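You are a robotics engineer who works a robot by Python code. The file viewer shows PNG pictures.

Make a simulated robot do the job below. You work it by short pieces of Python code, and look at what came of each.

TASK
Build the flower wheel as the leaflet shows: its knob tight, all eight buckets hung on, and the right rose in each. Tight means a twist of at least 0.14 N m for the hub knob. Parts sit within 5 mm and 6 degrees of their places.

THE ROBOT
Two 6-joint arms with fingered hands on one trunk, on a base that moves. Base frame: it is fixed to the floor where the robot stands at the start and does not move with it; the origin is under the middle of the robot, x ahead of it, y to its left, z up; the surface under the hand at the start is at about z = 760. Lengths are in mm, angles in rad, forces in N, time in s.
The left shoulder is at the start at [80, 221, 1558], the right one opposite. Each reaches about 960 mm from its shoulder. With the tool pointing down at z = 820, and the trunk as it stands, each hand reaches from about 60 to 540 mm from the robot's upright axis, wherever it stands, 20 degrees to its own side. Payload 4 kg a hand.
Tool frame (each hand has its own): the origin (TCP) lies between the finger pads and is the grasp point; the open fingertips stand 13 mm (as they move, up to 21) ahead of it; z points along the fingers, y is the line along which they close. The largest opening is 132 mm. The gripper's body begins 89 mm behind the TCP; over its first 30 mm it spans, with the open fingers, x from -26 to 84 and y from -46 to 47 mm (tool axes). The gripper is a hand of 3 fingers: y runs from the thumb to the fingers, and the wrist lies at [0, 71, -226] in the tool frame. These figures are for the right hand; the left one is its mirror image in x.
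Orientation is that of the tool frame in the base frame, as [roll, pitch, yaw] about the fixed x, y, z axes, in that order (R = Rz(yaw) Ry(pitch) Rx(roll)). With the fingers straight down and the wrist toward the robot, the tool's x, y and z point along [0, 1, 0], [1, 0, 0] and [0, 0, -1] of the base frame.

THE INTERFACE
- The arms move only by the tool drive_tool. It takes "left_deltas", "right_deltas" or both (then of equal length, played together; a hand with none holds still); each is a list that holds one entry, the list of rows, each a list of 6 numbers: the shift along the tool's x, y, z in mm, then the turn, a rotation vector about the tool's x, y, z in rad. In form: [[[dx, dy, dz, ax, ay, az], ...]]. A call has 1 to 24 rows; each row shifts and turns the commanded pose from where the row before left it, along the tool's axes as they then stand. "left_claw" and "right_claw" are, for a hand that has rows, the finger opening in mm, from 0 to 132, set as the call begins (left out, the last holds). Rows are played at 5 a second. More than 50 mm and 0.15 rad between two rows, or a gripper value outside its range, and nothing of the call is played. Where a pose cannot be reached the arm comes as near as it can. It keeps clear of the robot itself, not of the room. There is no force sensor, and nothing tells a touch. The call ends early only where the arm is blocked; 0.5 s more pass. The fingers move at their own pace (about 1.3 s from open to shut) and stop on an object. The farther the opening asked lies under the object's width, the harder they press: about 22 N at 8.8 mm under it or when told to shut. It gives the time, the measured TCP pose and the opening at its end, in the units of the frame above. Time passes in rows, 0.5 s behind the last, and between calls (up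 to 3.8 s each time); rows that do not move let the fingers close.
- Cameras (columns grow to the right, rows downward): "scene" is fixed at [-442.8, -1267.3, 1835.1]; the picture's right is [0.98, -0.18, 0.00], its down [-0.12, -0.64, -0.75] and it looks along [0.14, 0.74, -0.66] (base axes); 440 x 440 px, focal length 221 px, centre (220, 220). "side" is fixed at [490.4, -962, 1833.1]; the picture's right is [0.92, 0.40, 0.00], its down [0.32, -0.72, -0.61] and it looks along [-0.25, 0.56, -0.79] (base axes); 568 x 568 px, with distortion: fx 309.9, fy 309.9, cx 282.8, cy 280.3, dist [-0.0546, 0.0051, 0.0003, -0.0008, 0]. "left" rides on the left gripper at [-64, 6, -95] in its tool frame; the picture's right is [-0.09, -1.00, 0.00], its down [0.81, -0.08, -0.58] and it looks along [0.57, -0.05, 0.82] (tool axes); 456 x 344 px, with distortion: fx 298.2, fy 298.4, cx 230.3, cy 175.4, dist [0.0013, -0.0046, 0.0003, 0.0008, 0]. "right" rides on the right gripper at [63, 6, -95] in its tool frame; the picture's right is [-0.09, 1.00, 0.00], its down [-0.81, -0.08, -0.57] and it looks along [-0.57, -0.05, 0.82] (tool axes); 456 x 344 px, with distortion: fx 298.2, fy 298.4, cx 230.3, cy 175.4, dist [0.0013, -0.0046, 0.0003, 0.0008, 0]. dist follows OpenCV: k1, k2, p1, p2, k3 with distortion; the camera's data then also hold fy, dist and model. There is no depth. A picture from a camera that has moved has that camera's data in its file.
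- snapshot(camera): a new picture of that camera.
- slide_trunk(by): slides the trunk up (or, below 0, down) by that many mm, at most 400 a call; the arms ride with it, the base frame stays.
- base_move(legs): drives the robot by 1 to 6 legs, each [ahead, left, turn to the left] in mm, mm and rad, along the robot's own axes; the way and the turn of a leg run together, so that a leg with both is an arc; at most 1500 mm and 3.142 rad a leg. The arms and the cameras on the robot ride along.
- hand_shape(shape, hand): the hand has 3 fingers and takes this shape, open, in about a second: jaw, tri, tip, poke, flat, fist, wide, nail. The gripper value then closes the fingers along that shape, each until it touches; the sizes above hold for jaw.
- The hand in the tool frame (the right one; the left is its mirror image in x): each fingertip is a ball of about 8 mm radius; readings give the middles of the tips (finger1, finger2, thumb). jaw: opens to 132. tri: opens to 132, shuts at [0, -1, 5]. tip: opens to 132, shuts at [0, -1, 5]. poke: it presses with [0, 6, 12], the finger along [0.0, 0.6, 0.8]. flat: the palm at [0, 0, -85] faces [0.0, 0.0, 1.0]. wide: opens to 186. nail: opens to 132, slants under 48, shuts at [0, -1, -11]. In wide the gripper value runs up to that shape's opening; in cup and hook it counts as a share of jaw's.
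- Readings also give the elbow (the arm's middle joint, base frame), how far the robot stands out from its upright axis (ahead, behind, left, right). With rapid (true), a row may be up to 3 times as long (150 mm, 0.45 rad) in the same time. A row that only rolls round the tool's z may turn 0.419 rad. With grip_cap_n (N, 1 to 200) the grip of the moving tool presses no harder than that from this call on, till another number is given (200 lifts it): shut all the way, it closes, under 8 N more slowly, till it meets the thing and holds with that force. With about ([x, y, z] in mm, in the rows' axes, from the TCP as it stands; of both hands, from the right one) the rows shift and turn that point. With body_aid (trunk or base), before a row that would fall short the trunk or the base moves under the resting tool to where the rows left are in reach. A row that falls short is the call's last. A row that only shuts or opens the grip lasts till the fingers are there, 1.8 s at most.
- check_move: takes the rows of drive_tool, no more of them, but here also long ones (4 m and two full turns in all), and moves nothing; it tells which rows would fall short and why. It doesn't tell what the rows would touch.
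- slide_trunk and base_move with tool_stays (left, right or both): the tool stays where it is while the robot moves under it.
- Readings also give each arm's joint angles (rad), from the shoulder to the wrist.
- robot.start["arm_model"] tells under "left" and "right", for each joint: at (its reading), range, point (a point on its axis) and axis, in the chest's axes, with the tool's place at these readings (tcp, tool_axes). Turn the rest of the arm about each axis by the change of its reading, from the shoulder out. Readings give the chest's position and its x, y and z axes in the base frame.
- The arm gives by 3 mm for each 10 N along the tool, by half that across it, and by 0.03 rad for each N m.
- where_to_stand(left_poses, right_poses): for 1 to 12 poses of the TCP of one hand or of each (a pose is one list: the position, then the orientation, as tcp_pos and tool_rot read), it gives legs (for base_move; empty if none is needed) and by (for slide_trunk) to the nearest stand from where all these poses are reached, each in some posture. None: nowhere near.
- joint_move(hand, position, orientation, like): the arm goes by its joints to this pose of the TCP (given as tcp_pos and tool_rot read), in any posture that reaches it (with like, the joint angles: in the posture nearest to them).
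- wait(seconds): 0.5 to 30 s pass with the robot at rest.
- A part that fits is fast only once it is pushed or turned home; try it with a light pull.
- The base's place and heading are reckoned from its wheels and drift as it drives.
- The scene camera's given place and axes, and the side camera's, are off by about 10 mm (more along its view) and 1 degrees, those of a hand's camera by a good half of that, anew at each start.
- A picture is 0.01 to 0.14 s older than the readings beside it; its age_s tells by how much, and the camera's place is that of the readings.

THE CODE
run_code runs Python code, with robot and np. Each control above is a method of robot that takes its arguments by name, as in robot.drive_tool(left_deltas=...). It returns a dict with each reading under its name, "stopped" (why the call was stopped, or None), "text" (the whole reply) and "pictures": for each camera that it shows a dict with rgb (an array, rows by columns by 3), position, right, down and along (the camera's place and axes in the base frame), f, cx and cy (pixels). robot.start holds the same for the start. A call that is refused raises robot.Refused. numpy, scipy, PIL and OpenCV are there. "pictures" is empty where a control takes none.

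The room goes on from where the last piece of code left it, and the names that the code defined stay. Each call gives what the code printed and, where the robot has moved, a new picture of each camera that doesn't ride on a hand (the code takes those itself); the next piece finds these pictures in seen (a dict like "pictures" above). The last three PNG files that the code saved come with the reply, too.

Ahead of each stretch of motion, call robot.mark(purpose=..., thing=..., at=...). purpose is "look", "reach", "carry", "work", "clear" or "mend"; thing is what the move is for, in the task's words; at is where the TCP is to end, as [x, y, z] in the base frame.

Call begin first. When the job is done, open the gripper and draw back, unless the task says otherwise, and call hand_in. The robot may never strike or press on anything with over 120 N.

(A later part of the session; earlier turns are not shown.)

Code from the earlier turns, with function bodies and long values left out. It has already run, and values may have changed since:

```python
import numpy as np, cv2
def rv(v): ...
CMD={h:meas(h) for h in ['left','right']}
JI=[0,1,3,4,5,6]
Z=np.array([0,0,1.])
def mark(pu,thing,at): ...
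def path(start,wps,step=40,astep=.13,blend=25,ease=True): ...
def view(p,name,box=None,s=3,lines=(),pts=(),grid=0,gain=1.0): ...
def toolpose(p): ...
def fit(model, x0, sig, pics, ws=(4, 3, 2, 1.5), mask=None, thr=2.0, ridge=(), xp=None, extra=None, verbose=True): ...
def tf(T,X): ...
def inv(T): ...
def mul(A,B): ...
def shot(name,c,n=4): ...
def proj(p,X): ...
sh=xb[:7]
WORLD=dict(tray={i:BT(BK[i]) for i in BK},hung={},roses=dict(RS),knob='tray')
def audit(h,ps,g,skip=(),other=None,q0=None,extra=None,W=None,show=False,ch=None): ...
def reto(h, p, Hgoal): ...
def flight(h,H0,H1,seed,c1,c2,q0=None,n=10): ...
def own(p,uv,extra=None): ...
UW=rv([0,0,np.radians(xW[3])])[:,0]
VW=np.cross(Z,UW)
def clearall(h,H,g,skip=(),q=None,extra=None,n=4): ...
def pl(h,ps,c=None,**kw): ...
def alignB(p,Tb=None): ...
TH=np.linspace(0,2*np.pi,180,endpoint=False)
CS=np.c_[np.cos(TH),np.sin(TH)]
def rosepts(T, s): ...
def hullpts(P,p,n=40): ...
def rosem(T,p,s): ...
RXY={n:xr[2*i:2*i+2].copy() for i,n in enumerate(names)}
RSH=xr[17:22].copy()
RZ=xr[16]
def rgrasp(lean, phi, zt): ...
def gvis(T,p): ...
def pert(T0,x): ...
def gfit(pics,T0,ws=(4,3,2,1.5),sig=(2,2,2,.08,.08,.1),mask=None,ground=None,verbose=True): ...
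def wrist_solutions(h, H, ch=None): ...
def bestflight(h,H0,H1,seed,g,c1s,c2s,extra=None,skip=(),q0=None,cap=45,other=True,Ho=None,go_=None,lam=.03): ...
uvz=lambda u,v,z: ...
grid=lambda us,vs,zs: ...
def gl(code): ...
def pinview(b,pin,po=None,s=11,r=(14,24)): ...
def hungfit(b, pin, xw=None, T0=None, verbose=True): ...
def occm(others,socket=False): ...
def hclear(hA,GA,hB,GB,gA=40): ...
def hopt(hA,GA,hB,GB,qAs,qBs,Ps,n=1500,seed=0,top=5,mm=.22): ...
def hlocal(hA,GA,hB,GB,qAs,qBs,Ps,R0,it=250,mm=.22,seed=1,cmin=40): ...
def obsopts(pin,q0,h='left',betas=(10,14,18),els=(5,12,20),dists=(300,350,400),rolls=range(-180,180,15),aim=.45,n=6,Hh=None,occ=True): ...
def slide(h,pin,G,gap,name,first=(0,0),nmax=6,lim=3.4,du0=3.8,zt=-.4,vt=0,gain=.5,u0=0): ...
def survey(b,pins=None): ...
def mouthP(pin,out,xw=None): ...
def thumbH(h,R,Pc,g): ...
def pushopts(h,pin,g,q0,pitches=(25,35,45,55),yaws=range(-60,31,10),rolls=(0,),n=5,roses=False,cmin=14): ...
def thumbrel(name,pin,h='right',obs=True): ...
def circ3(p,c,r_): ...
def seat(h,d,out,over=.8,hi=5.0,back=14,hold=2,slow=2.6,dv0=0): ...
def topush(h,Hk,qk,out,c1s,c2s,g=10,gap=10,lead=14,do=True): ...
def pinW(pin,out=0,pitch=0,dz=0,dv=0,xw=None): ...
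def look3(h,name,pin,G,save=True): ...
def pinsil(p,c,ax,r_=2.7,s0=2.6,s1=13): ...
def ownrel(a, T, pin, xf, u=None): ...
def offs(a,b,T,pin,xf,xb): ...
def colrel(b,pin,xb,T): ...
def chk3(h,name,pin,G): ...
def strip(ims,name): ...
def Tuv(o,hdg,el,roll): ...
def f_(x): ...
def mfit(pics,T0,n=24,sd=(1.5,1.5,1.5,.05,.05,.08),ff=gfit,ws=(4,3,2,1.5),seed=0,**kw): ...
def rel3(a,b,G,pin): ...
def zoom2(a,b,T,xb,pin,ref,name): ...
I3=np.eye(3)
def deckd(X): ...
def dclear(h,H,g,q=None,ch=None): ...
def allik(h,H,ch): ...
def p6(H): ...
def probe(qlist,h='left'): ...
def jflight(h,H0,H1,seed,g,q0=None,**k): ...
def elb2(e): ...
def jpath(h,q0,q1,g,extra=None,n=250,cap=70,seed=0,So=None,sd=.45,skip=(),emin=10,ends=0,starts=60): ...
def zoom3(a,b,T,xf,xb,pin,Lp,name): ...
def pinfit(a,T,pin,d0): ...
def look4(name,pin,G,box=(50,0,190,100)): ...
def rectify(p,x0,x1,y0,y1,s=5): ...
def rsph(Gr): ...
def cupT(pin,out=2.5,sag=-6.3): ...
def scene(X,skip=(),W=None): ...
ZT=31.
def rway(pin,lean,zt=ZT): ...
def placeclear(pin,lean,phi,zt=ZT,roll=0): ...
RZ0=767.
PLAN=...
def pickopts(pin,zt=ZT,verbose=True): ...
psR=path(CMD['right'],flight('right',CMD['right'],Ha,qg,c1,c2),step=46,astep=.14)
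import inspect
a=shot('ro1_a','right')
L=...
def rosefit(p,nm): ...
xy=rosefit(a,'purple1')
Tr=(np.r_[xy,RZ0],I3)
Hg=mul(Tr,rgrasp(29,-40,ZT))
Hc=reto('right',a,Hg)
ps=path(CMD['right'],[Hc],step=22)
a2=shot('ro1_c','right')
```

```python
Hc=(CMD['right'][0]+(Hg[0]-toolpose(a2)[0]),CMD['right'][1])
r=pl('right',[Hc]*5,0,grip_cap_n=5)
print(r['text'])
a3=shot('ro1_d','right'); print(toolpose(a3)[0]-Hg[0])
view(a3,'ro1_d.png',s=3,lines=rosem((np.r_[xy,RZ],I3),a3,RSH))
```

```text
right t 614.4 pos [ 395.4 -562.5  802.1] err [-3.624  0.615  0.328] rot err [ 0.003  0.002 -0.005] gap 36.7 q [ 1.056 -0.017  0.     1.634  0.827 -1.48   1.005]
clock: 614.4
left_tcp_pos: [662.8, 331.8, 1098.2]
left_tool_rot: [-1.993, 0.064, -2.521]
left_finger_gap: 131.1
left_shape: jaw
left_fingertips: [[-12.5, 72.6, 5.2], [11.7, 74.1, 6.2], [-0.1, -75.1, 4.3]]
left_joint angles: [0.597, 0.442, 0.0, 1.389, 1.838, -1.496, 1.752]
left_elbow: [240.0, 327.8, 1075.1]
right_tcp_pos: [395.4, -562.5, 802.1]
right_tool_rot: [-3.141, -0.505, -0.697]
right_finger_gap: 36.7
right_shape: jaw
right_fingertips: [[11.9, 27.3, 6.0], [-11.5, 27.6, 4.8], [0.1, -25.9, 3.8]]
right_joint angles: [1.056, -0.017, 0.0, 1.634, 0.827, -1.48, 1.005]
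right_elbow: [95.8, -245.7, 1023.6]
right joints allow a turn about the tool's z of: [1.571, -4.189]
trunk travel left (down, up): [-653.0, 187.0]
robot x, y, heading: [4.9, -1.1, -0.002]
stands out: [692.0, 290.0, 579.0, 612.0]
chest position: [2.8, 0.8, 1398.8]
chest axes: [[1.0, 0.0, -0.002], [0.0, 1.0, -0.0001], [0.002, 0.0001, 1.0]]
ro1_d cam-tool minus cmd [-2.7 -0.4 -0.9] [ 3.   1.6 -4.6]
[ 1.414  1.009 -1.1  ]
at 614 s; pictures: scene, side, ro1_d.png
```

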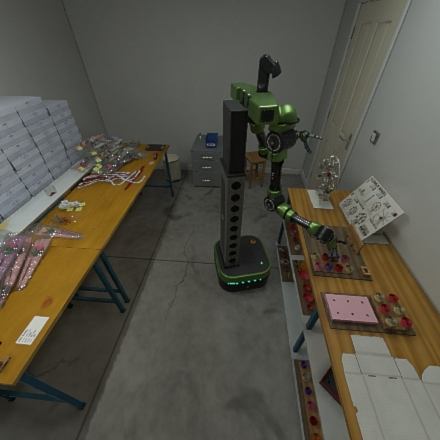

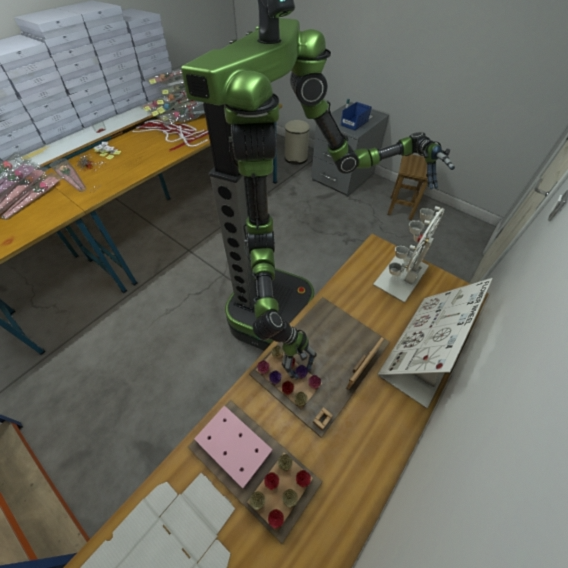

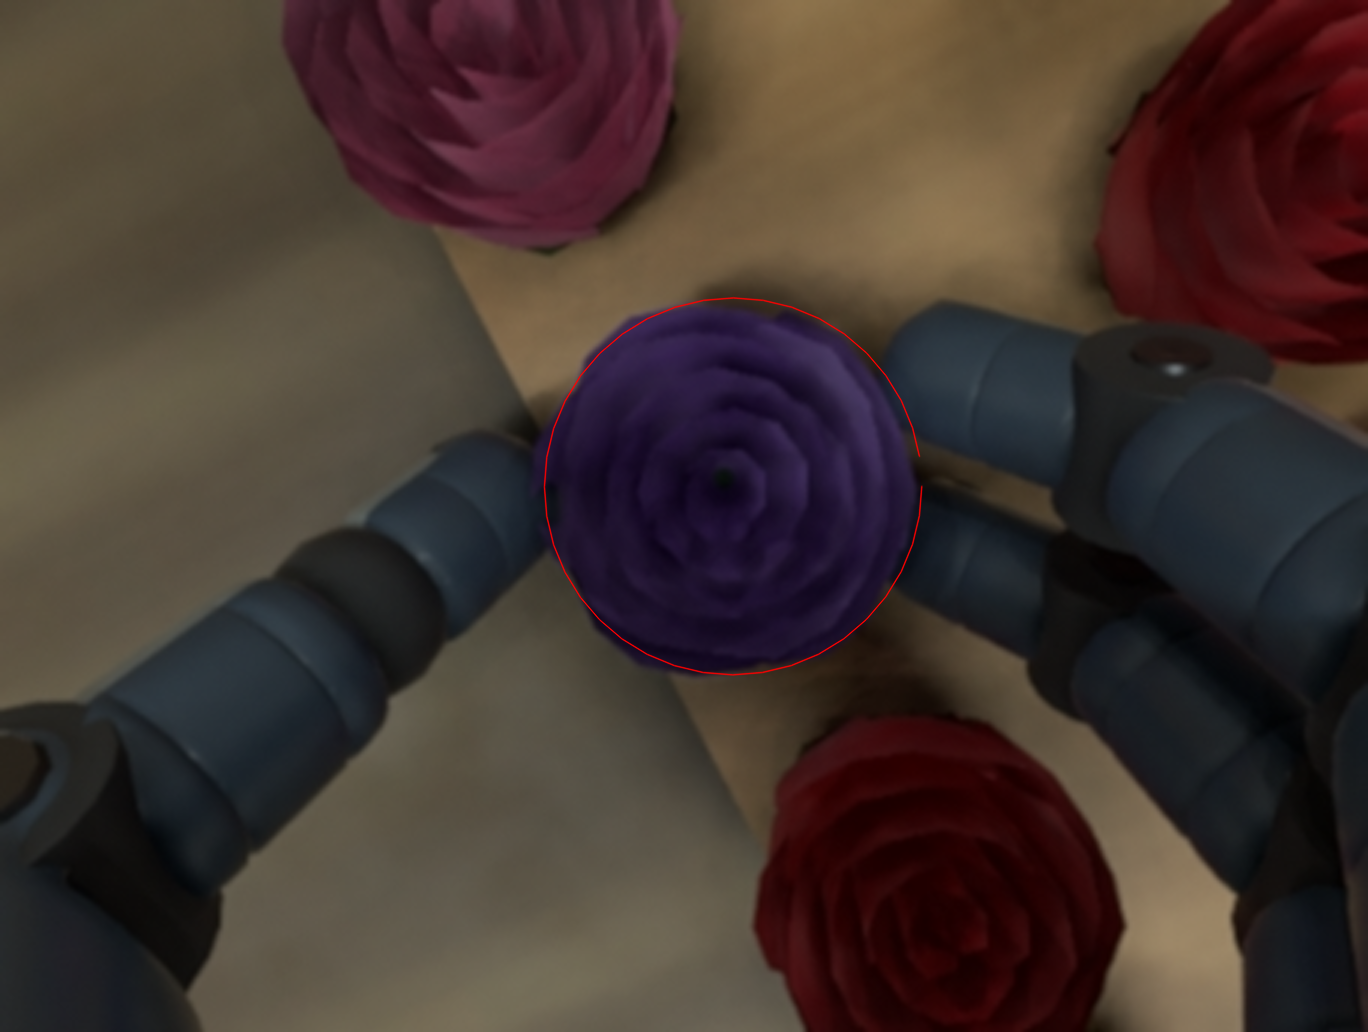

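```python
pin=112.5; nm,lean,ph=PLAN[pin]
print(WORLD['roses'].keys() if isinstance(WORLD['roses'],dict) else WORLD['roses'])
WORLD['roses'].pop(nm) if isinstance(WORLD['roses'],dict) else WORLD['roses'].remove(nm)
Gr=mul(inv(toolpose(a3)),(np.r_[xy,RZ0],I3))   # rose in tool frame
print(Gr[0],inv(rgrasp(lean,-40,ZT))[0])
Hl=(CMD['right'][0]+Z*55,CMD['right'][1])
mark('carry','rose',placeclear(pin,lean,ph)[1][0])
pl('right',path(CMD['right'],[Hl],step=18))
a4=shot('ro1_e','right'); s1=shot('ro1_es','side')
Tn=mul(toolpose(a4),Gr)
view(a4,'ro1_e.png',s=3,lines=rosem((Tn[0]+Z*(RZ-RZ0),Tn[1]),a4,RSH))
uv=proj(s1,Tn[0]); view(s1,'ro1_es.png',box=(uv[0]-45,uv[1]-45,uv[0]+45,uv[1]+45),s=8)
```

```text
dict_keys(['pink1', 'purple1', 'red1', 'cream1', 'cream2', 'red2', 'purple2', 'pink2'])
[-14.848   2.715  30.452] [-15.029   1.     31.613]
right t 615.9 pos [ 396.1 -563.6  855.2] err [-2.924 -0.485 -1.572] rot err [ 0.003  0.002 -0.005] gap 36.8 q [ 1.056 -0.012  0.     1.784  0.822 -1.585  1.119]
ro1_e cam-tool minus cmd [-2.6 -0.7 -1.7] [ 2.3  4.  -4.9]
at 616 s; pictures: scene, side, ro1_e.png, ro1_es.png
```

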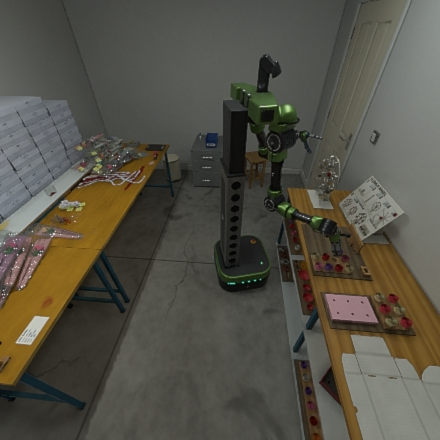

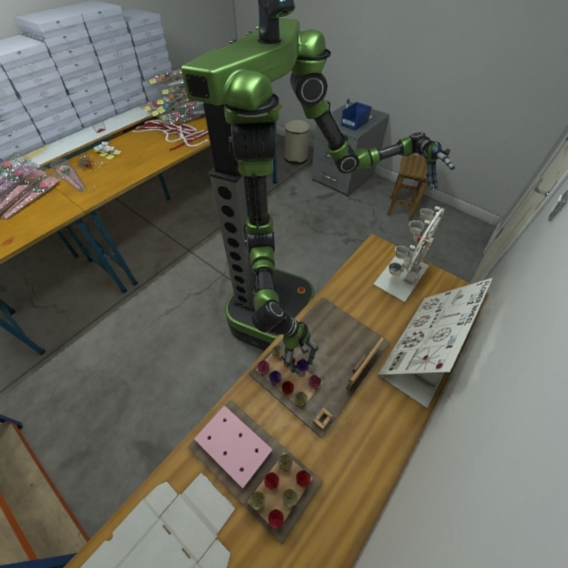

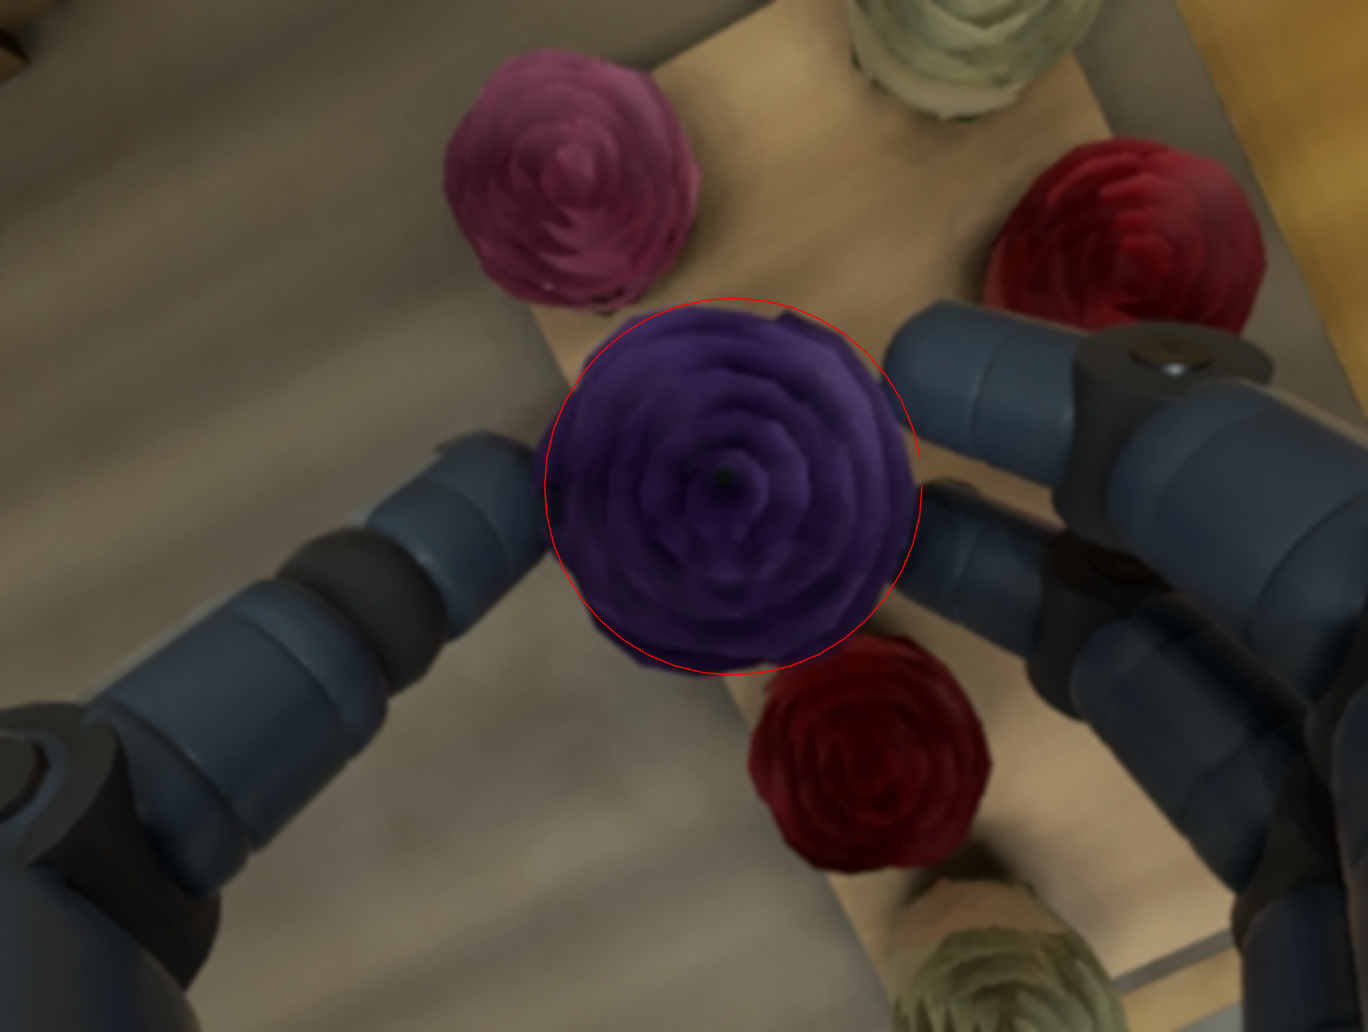

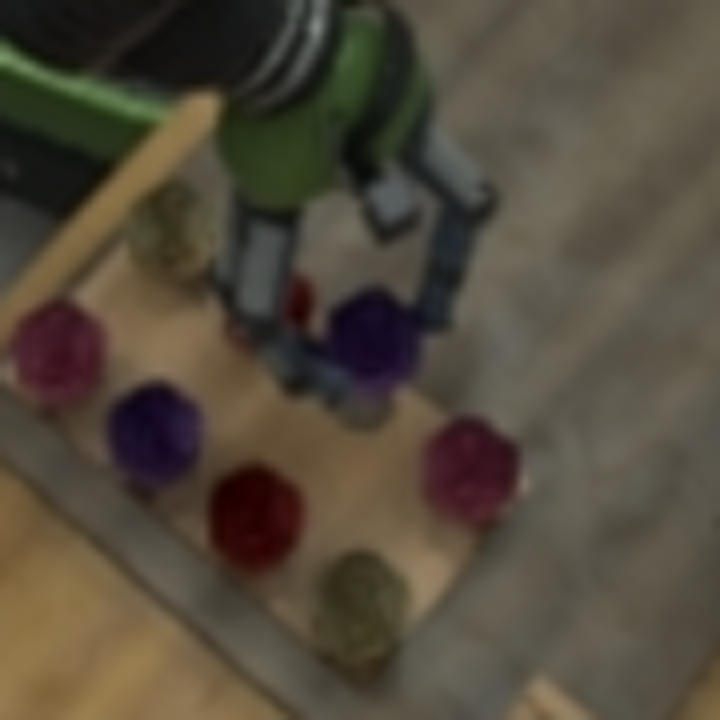

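```python
def gb(Gr,ph):
    G=inv(Gr); z=G[1][:,2]; h0=np.arctan2(z[1],z[0]); Rz=rv([0,0,np.radians(ph)-h0]); return Rz@G[0],Rz@G[1]
Gb=gb(Gr,ph); Hs_=[mul(T_,Gb) for T_ in rway(pin,lean)]
qf=[q for q in wrist_solutions('right',Hs_[0]) if q[5]<0]; print([q[JI].round(2) for q in qf], Hs_[0][0], Hs_[-1][0])
c1,c2=bestflight('right',CMD['right'],Hs_[0],qf[0],37,grid([0,-60,60],[60,150,250],[60,140]),grid([-40,-100],[-40,-120,-200],[0,50,-50]),extra=rsph(Gr))
w=flight('right',CMD['right'],Hs_[0],qf[0],c1,c2); ps=path(CMD['right'],w,step=45,astep=.14)
Q=audit('right',ps,37,extra=rsph(Gr),show=True)
```

```text
[array([-0.74,  0.44,  1.97, -0.03, -1.51,  2.34])] [ 556.343  118.292 1119.754] [ 629.803   97.823 1098.813]
[(array([  0., 150.,  60.]), array([ -40., -120.,    0.]), np.float64(45.9), 751, np.float64(0.11)), (array([ -0., 250.,  60.]), array([ -40., -120.,    0.]), np.float64(45.9), 751, np.float64(0.15))]
0 [ 405. -539.  867.] [ 0.98 -0.04  1.85  0.78 -1.57  1.18] 40 red1 731 105
1 [ 414. -500.  884.] [ 0.88 -0.1   1.97  0.72 -1.57  1.26] 67 red1 724 83
2 [ 422. -460.  901.] [ 0.77 -0.15  2.08  0.67 -1.57  1.34] 99 tray 723 63
3 [ 429. -420.  919.] [ 0.65 -0.2   2.17  0.62 -1.56  1.41] 117 tray 701 48
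4 [ 436. -380.  936.] [ 0.53 -0.23  2.25  0.57 -1.56  1.47] 135 tray 660 39
5 [ 444. -340.  955.] [ 0.41 -0.24  2.31  0.53 -1.55  1.53] 153 tray 620 37
6 [ 450. -300.  972.] [ 0.27 -0.25  2.37  0.49 -1.55  1.59] 170 tray 582 39
7 [ 457. -260.  989.] [ 0.14 -0.25  2.41  0.45 -1.55  1.65] 149 h22.5 546 45
8 [ 464. -220. 1007.] [ 0.01 -0.23  2.44  0.41 -1.55  1.71] 124 h22.5 511 55
9 [ 471. -179. 1020.] [-0.12 -0.19  2.45  0.36 -1.54  1.77] 100 h22.5 473 66
10 [ 479. -139. 1038.] [-0.23 -0.15  2.45  0.32 -1.54  1.83] 79 h22.5 433 76
11 [ 487.  -99. 1055.] [-0.34 -0.09  2.44  0.28 -1.54  1.89] 68 h22.5 394 85
12 [ 496.  -58. 1070.] [-0.44 -0.02  2.41  0.23 -1.53  1.96] 63 h22.5 355 93
13 [ 506.  -18. 1085.] [-0.52  0.07  2.36  0.19 -1.53  2.03] 55 h67.5 315 100
14 [ 517.   23. 1099.] [-0.6   0.16  2.29  0.13 -1.53  2.1 ] 46 h67.5 275 107
15 [ 530.   63. 1110.] [-0.67  0.26  2.19  0.07 -1.52  2.19] 55 h67.5 233 116
16 [ 548.  103. 1118.] [-0.72  0.38  2.04  0.   -1.52  2.29] 46 h112.5 188 128
17 [ 556.  118. 1120.] [-0.74  0.44  1.97 -0.03 -1.51  2.34] 42 h112.5 169 134
right n 18 ikerr 0.000 margin 0.12 step 0.14 clear 40 red1 @0 hands 169 elbow 37 q [-0.74  0.44  1.97 -0.03 -1.51  2.34]
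at 616 s; pictures: none, as the robot has not moved
```

```python
pl('right',ps)
a=shot('ro1_f','right'); b=shot('ro1_g','left')
Tn=mul(toolpose(a),Gr); print(Tn[0])
def rosefull(T,p): return [hullpts(np.r_[rosepts((tf(T,(0,0,RZ-RZ0)),T[1]),RSH),tf(T,np.c_[CS*9,np.zeros(len(TH))])],p)]
view(a,'ro1_f.png',s=3,lines=rosefull(Tn,a)+gvis(WORLD['hung'][pin],a))
view(b,'ro1_g.png',s=3,lines=rosefull(Tn,b)+gvis(WORLD['hung'][pin],b))
uv=proj(b,tf(Tn,(0,0,20))); view(b,'ro1_h.png',box=(uv[0]-50,uv[1]-45,uv[0]+50,uv[1]+45),s=8,gain=1.5)
```

```text
right t 620.1 pos [ 554.7  116.7 1121.3] err [-1.643 -1.592  1.546] rot err [-0.001 -0.003 -0.003] gap 37.2 q [-0.749  0.435  0.     1.988 -0.045 -1.522  2.344]
ro1_f cam-tool minus cmd [-0.9 -2.6  2.6] [-0.1 -3.7 -0.8]
ro1_g cam-tool minus cmd [-0.2 -4.5  0.4] [ 1.5  1.3 -1. ]
[ 560.083  111.618 1088.97 ]
at 620 s; pictures: scene, side, ro1_f.png, ro1_g.png, ro1_h.png
```

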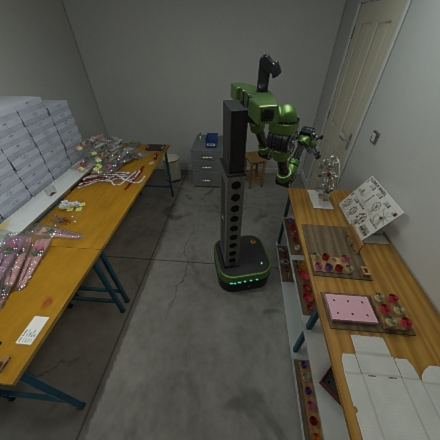

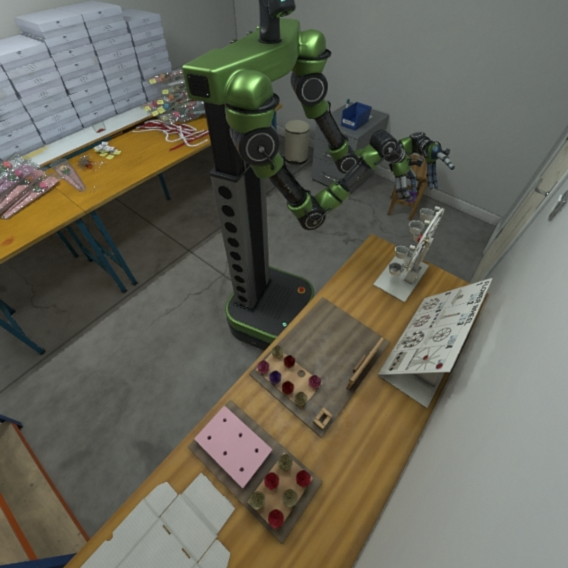

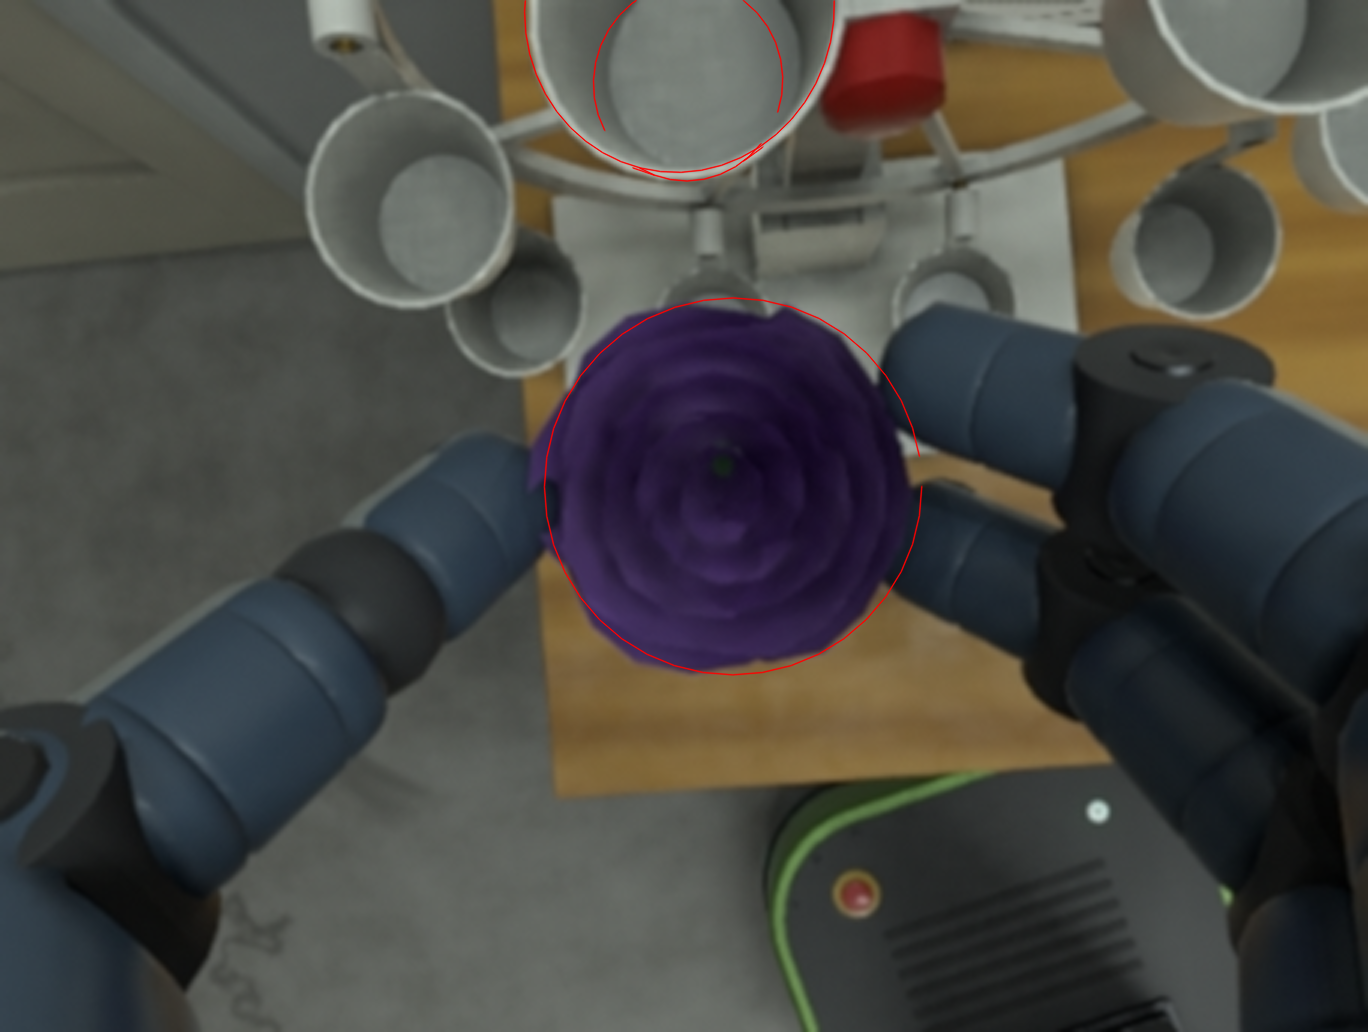

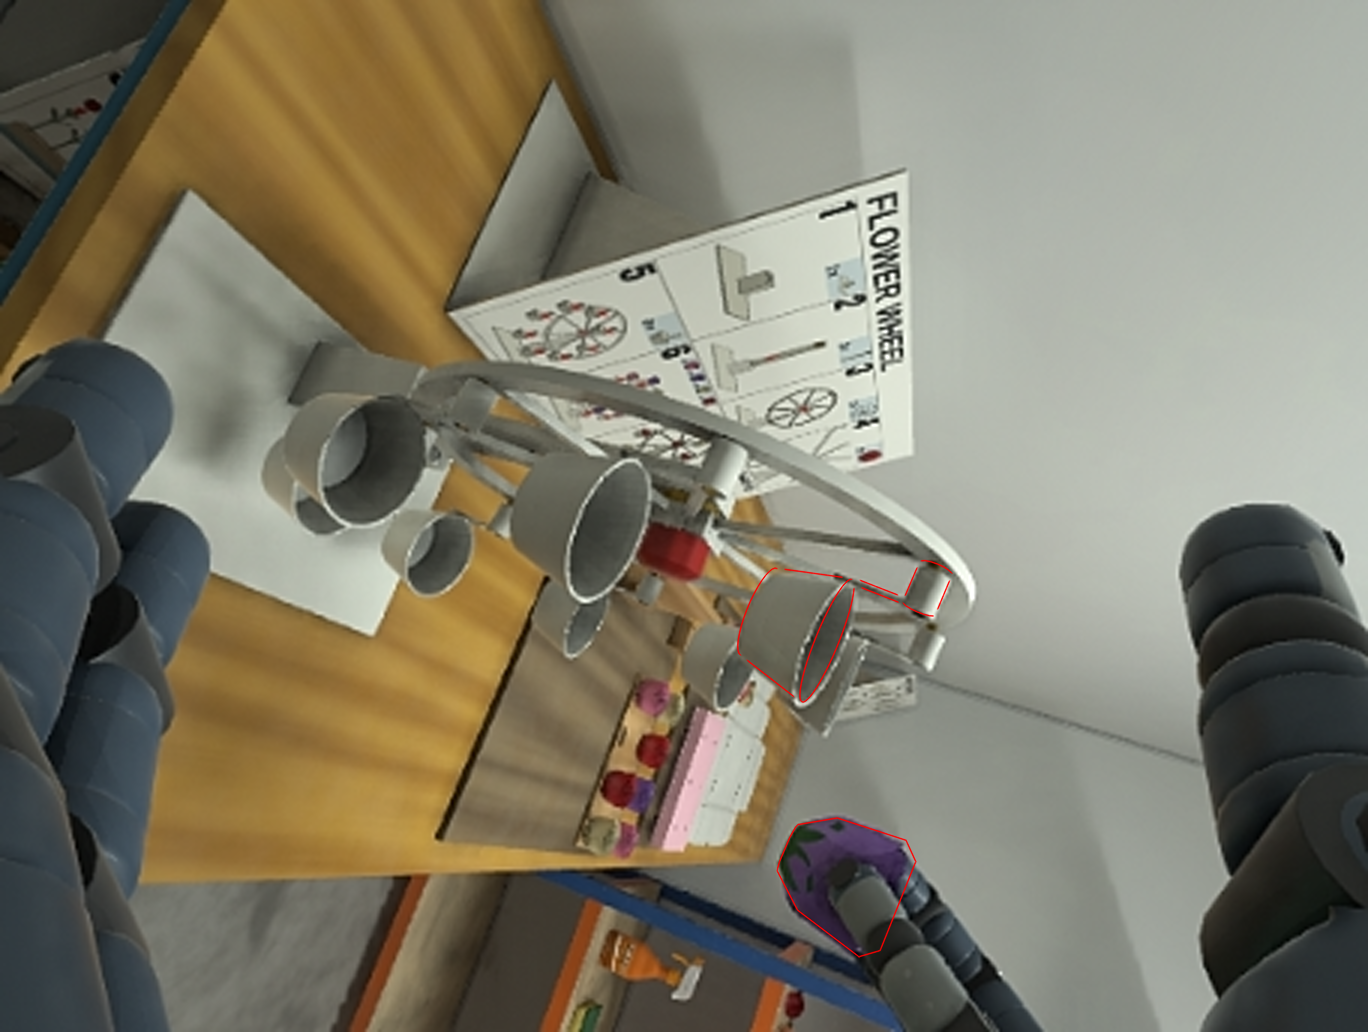

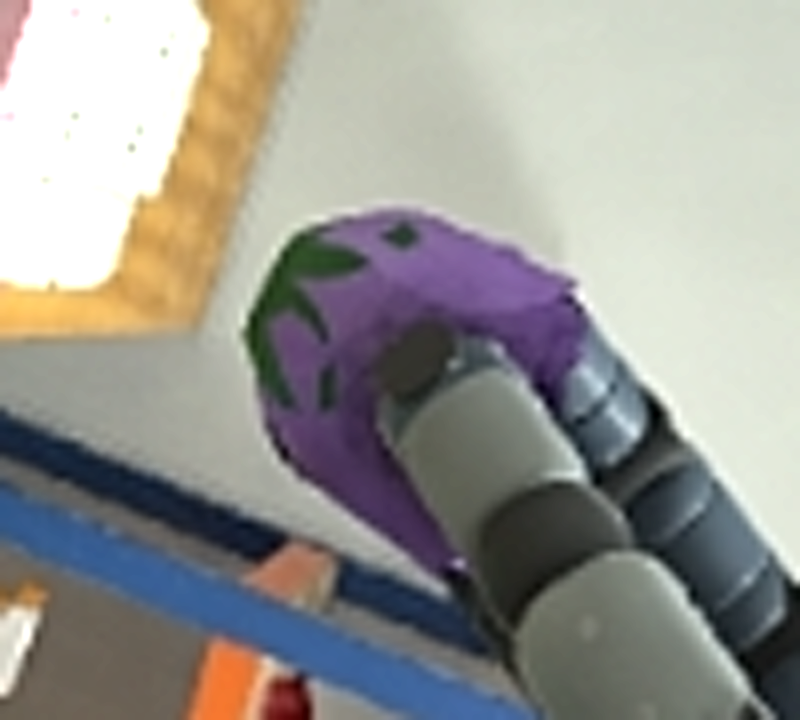

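```python
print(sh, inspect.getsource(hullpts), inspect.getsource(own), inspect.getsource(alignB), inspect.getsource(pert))
xw,L_=survey(b)
Tc,x=hungfit(b,pin,xw)
Tca=gfit([a],Tc,sig=(2,2,1,.03,.03,.03))
print('cup L vs model',(Tc[0]-WORLD['hung'][pin][0])@np.c_[UW,VW,Z],' cup R rim centre',(tf(Tca,(0,0,29))-tf(WORLD['hung'][pin],(0,0,29)))@np.c_[UW,VW,Z])
view(a,'ro1_i.png',s=3,lines=gvis(Tca,a),box=(80,0,400,120))
```

```text
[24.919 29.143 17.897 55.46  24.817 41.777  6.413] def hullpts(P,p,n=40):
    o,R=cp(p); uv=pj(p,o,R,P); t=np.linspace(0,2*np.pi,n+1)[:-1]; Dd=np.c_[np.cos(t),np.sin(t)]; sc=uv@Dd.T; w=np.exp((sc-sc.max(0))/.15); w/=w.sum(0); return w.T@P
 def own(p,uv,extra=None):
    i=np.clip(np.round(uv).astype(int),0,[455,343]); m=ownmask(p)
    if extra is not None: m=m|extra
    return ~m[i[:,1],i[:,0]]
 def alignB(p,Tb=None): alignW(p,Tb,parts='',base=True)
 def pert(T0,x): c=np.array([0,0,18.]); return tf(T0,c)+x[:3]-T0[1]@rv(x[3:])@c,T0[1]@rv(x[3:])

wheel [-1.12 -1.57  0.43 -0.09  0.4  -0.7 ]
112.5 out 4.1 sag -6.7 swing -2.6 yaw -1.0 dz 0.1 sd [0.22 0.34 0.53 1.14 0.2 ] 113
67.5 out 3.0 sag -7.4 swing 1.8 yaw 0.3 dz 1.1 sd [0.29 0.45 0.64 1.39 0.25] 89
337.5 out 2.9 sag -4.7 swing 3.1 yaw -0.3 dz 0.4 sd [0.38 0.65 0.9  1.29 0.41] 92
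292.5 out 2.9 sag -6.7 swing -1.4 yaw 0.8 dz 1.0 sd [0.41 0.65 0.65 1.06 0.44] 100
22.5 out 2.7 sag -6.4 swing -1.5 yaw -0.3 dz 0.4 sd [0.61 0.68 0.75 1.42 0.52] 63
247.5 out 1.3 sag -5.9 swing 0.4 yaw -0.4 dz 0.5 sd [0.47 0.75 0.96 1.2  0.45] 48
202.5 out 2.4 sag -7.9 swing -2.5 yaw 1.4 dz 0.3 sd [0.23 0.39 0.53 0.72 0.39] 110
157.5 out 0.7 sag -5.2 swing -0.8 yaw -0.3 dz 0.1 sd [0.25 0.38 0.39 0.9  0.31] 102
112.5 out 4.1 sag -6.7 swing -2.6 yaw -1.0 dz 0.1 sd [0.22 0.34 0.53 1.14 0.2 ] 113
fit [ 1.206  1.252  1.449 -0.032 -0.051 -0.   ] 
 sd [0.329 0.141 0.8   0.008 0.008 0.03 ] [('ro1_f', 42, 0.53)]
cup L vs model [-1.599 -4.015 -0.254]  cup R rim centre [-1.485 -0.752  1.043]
at 620 s; pictures: ro1_i.png
```

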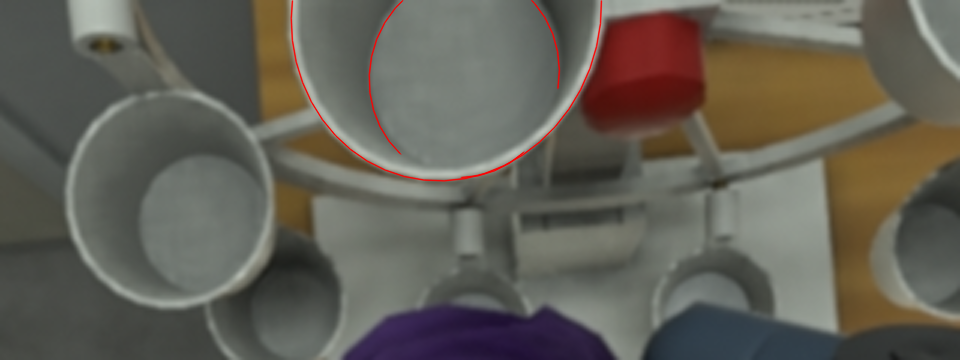

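```python
dC=uvz(-1.5,-.75,0)
off=CMD['right'][0]-toolpose(a)[0]; Roff=toolpose(a)[1].T@CMD['right'][1]
Hs_=[mul((T_[0]+dC,T_[1]),Gb) for T_ in rway(pin,lean)]
W_=[(H[0]+off,H[1]@Roff) for H in Hs_]
ps=path(CMD['right'],W_[1:4],step=16,blend=8)
audit('right',[(p_-off,R_) for p_,R_ in ps],37,extra=rsph(Gr),skip=('h112.5',))
pl('right',ps)
a=shot('ro1_j','right'); b=shot('ro1_k','left')
Tn=mul(toolpose(a),Gr); Tc=(WORLD['hung'][pin][0]+dC,WORLD['hung'][pin][1]); print(tf(inv(Tc),Tn[0]))
view(a,'ro1_j.png',s=3,lines=rosefull(Tn,a)+gvis(Tc,a))
uv=proj(b,tf(Tc,(0,0,35))); view(b,'ro1_k.png',box=(uv[0]-60,uv[1]-55,uv[0]+60,uv[1]+55),s=8,gain=1.2,lines=rosefull(Tn,b))
```

```text
right n 6 ikerr 0.000 margin 0.49 step 0.03 clear 19 wheel @5 hands 147 elbow 139 q [-0.62  0.51  1.83  0.06 -1.45  2.26]
right t 622.3 pos [ 620.9  101.9 1113.3] err [-0.223 -0.43   1.755] rot err [ 0.001  0.001 -0.   ] gap 37.2 q [-0.63   0.508  0.     1.833  0.052 -1.447  2.265]
ro1_j cam-tool minus cmd [ 0.4 -2.2  0.4] [0.3 2.4 0.1]
ro1_k cam-tool minus cmd [ 1.3 -3.6  0. ] [1.5 3.8 0.3]
[-7.328  0.723 27.652]
at 622 s; pictures: scene, side, ro1_j.png, ro1_k.png
```

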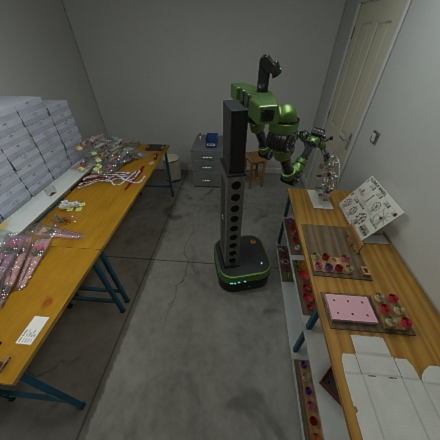

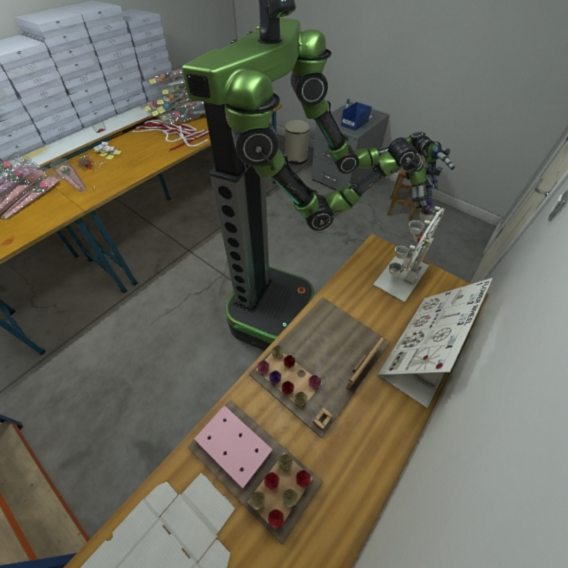

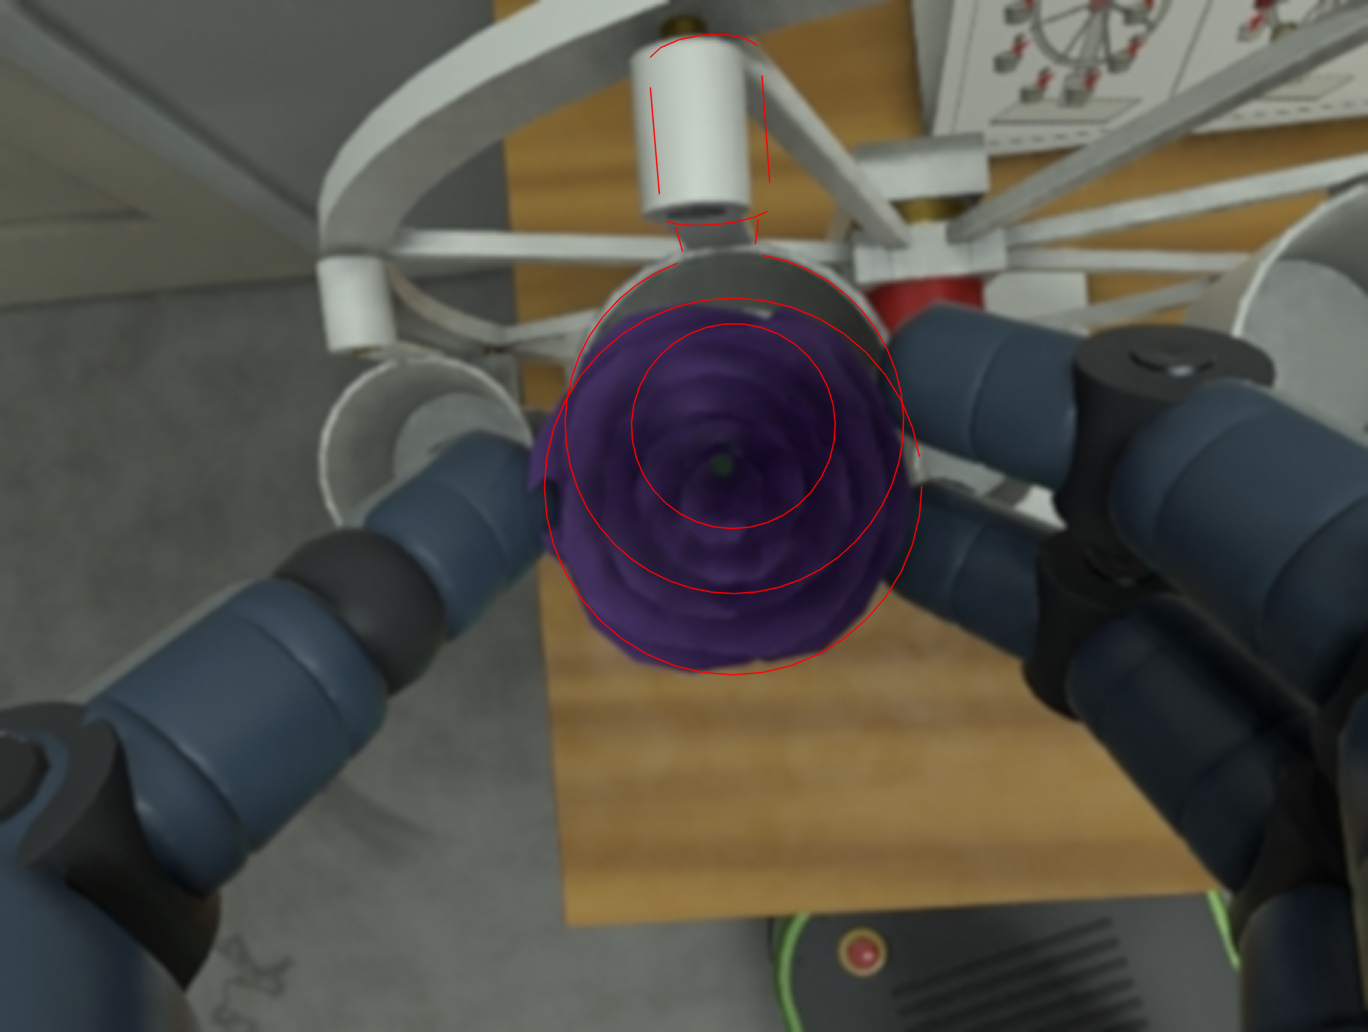

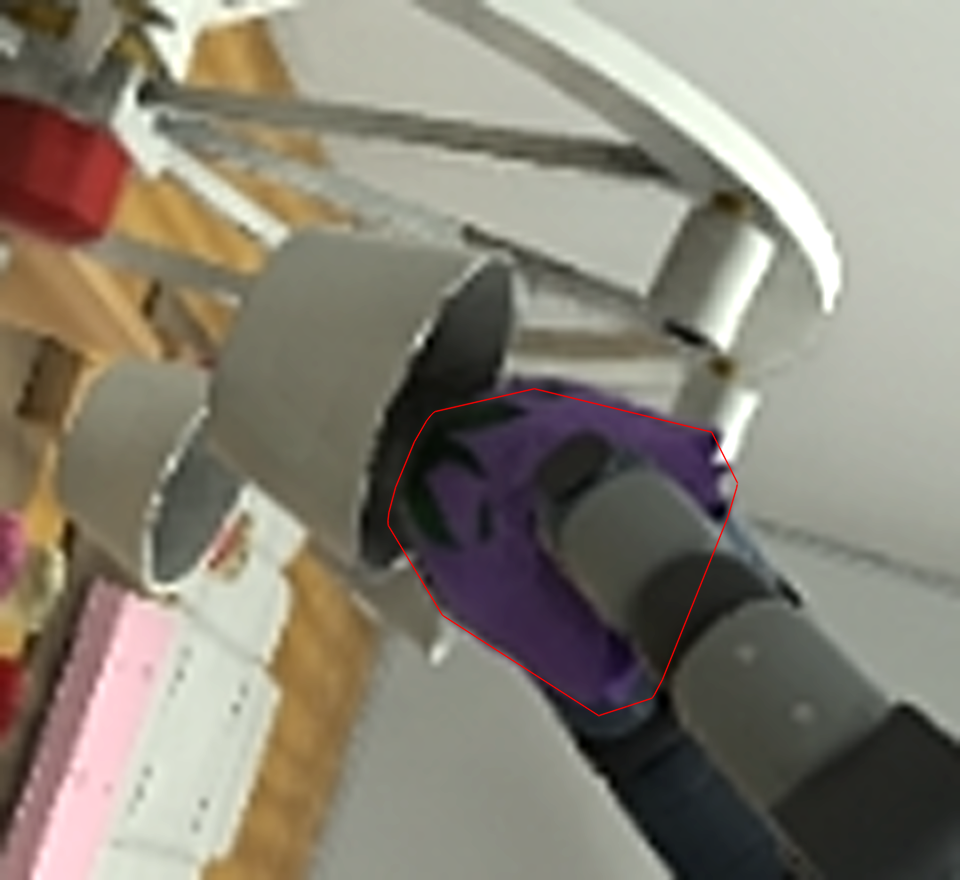

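```python
off=CMD['right'][0]-toolpose(a)[0]
W_=[(H[0]+off,H[1]@Roff) for H in Hs_]
ps=path(CMD['right'],W_[4:],step=8,blend=4)
pl('right',ps)
a=shot('ro1_l','right'); b=shot('ro1_m','left')
Tn=mul(toolpose(a),Gr); print(tf(inv(Tc),Tn[0]))
view(a,'ro1_l.png',s=3,lines=rosefull(Tn,a)+gvis(Tc,a))
uv=proj(b,tf(Tc,(0,0,35))); view(b,'ro1_m.png',box=(uv[0]-60,uv[1]-55,uv[0]+60,uv[1]+55),s=8,gain=1.2,lines=rosefull(Tn,b))
```

```text
right t 623.2 pos [ 627.9   98.4 1101. ] err [ 0.131 -1.288  2.595] rot err [ 0.001  0.001 -0.   ] gap 37.2 q [-0.618  0.496  0.     1.808  0.063 -1.412  2.255]
ro1_l cam-tool minus cmd [ 0.2 -2.5  1.2] [ 0.2  4.5 -0.2]
ro1_m cam-tool minus cmd [ 1.4 -3.7  0.1] [1.6 3.8 0.3]
[-1.753 -0.457 14.645]
at 623 s; pictures: scene, side, ro1_l.png, ro1_m.png
```

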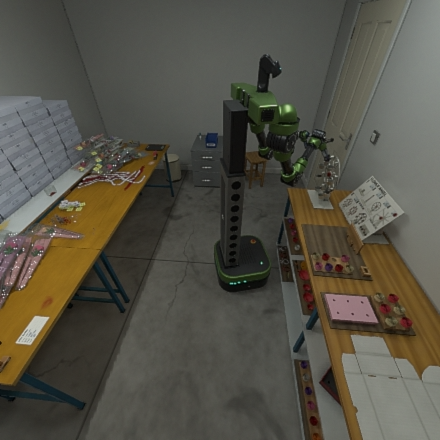

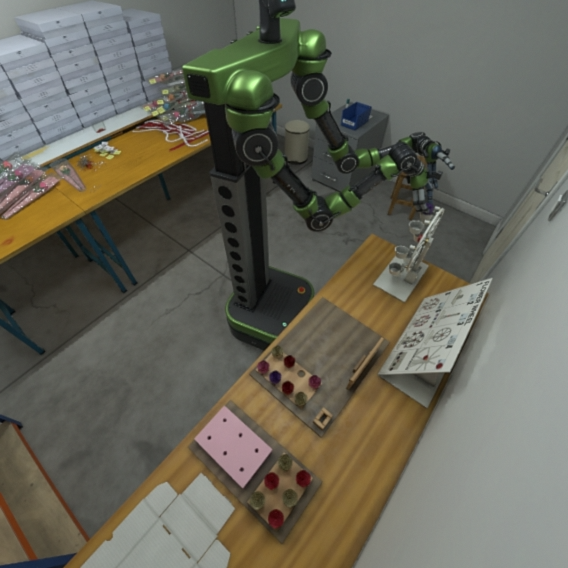

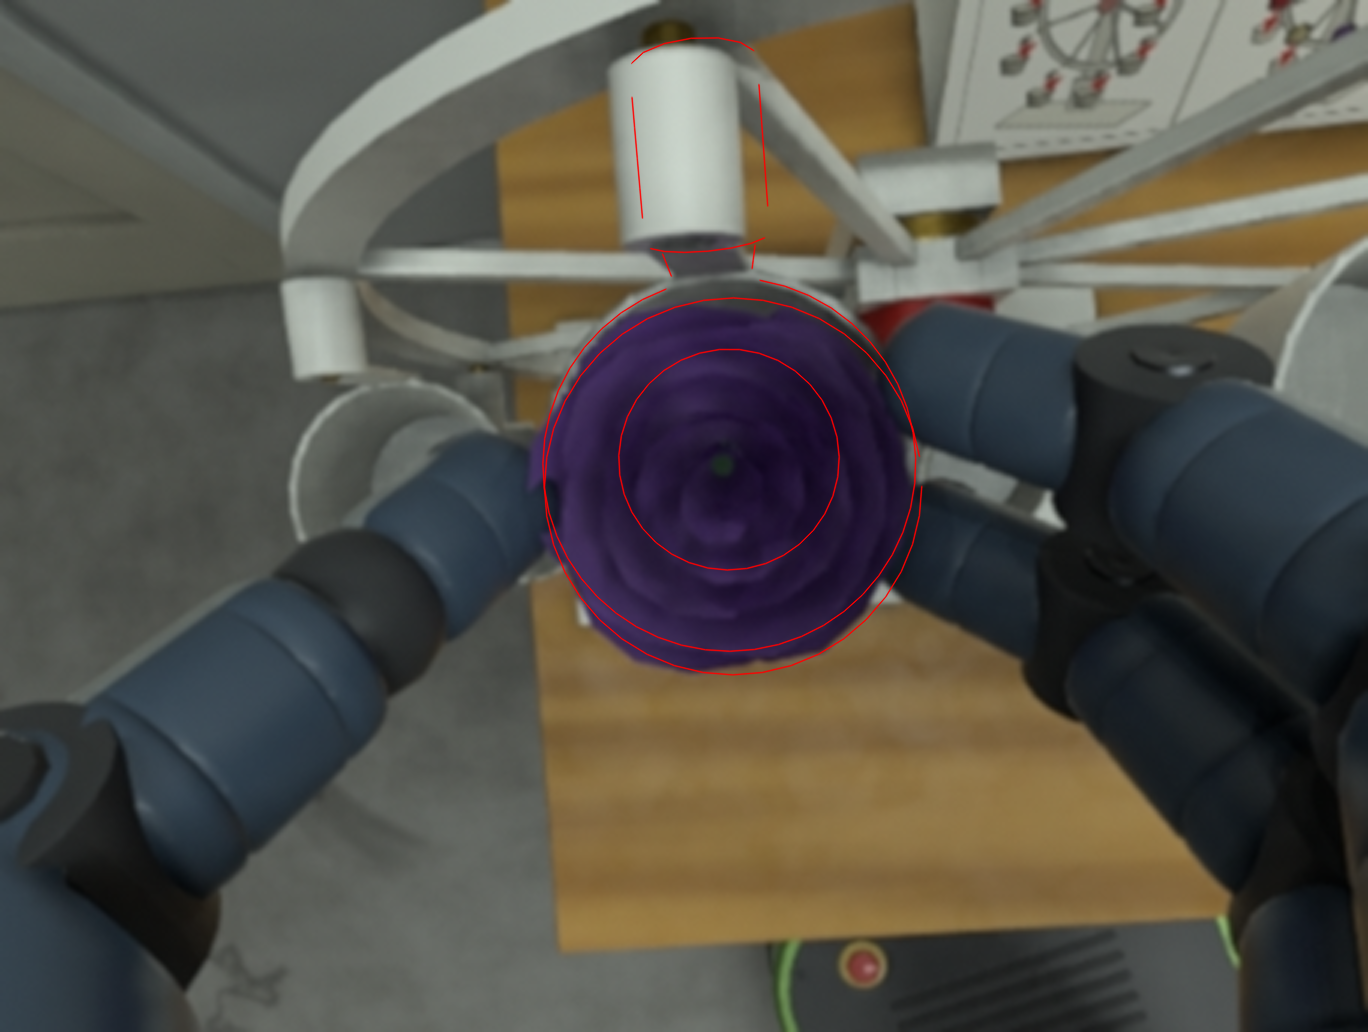

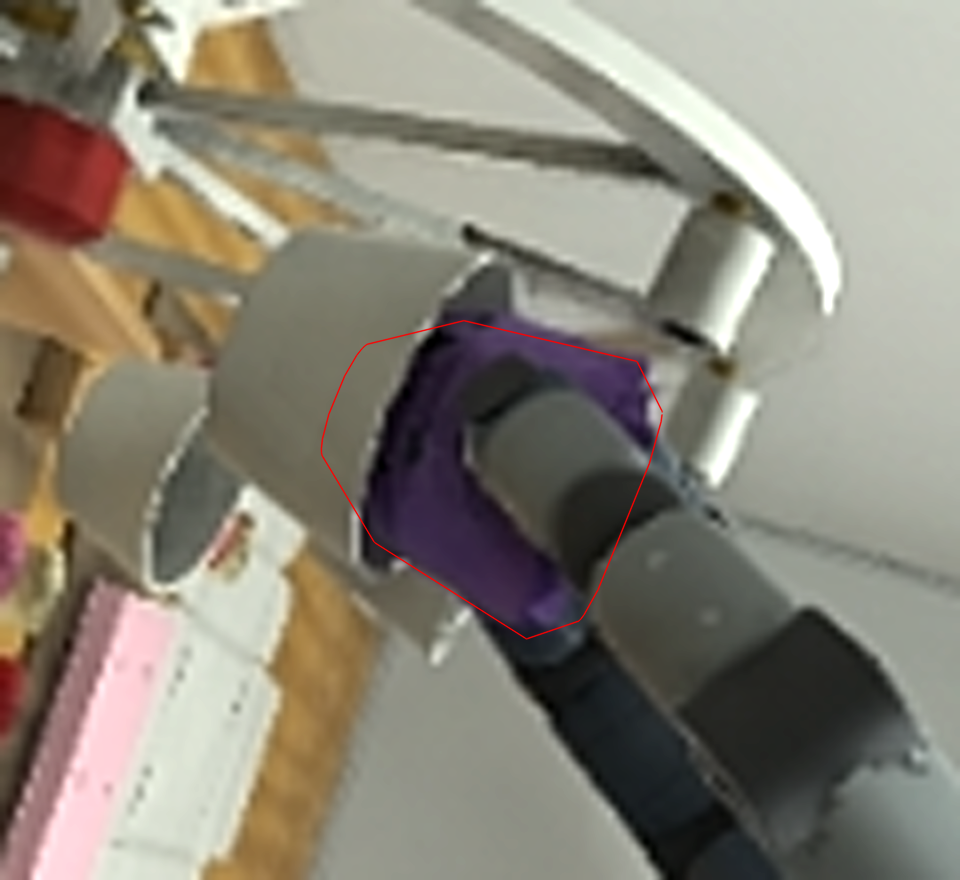

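```python
Hc=(CMD['right'][0]-Z*2+UW*.5,CMD['right'][1])
mark('clear','rose',Hc[0]-UW*50+Z*13)
pl('right',[Hc,Hc],52)
a=shot('ro1_n','right'); b=shot('ro1_o','left')
Tr_=(tf(Tc,(0,0,1.5)),Tc[1])
view(a,'ro1_n.png',s=3,lines=rosefull(Tr_,a)+gvis(Tc,a))
uv=proj(b,tf(Tc,(0,0,35))); view(b,'ro1_o.png',box=(uv[0]-60,uv[1]-55,uv[0]+60,uv[1]+55),s=8,gain=1.2,lines=rosefull(Tr_,b))
```

```text
right t 624.1 pos [ 627.8   98.1 1097.7] err [-0.451 -1.454  1.295] rot err [ 0.001  0.001 -0.   ] gap 49.6 q [-0.614  0.492  0.     1.805  0.065 -1.407  2.251]
ro1_n cam-tool minus cmd [ 1.2 -2.3  1.2] [-0.1  3.4  0.2]
ro1_o cam-tool minus cmd [ 1.3 -3.6  0.1] [1.5 3.7 0.4]
at 624 s; pictures: scene, side, ro1_n.png, ro1_o.png
```

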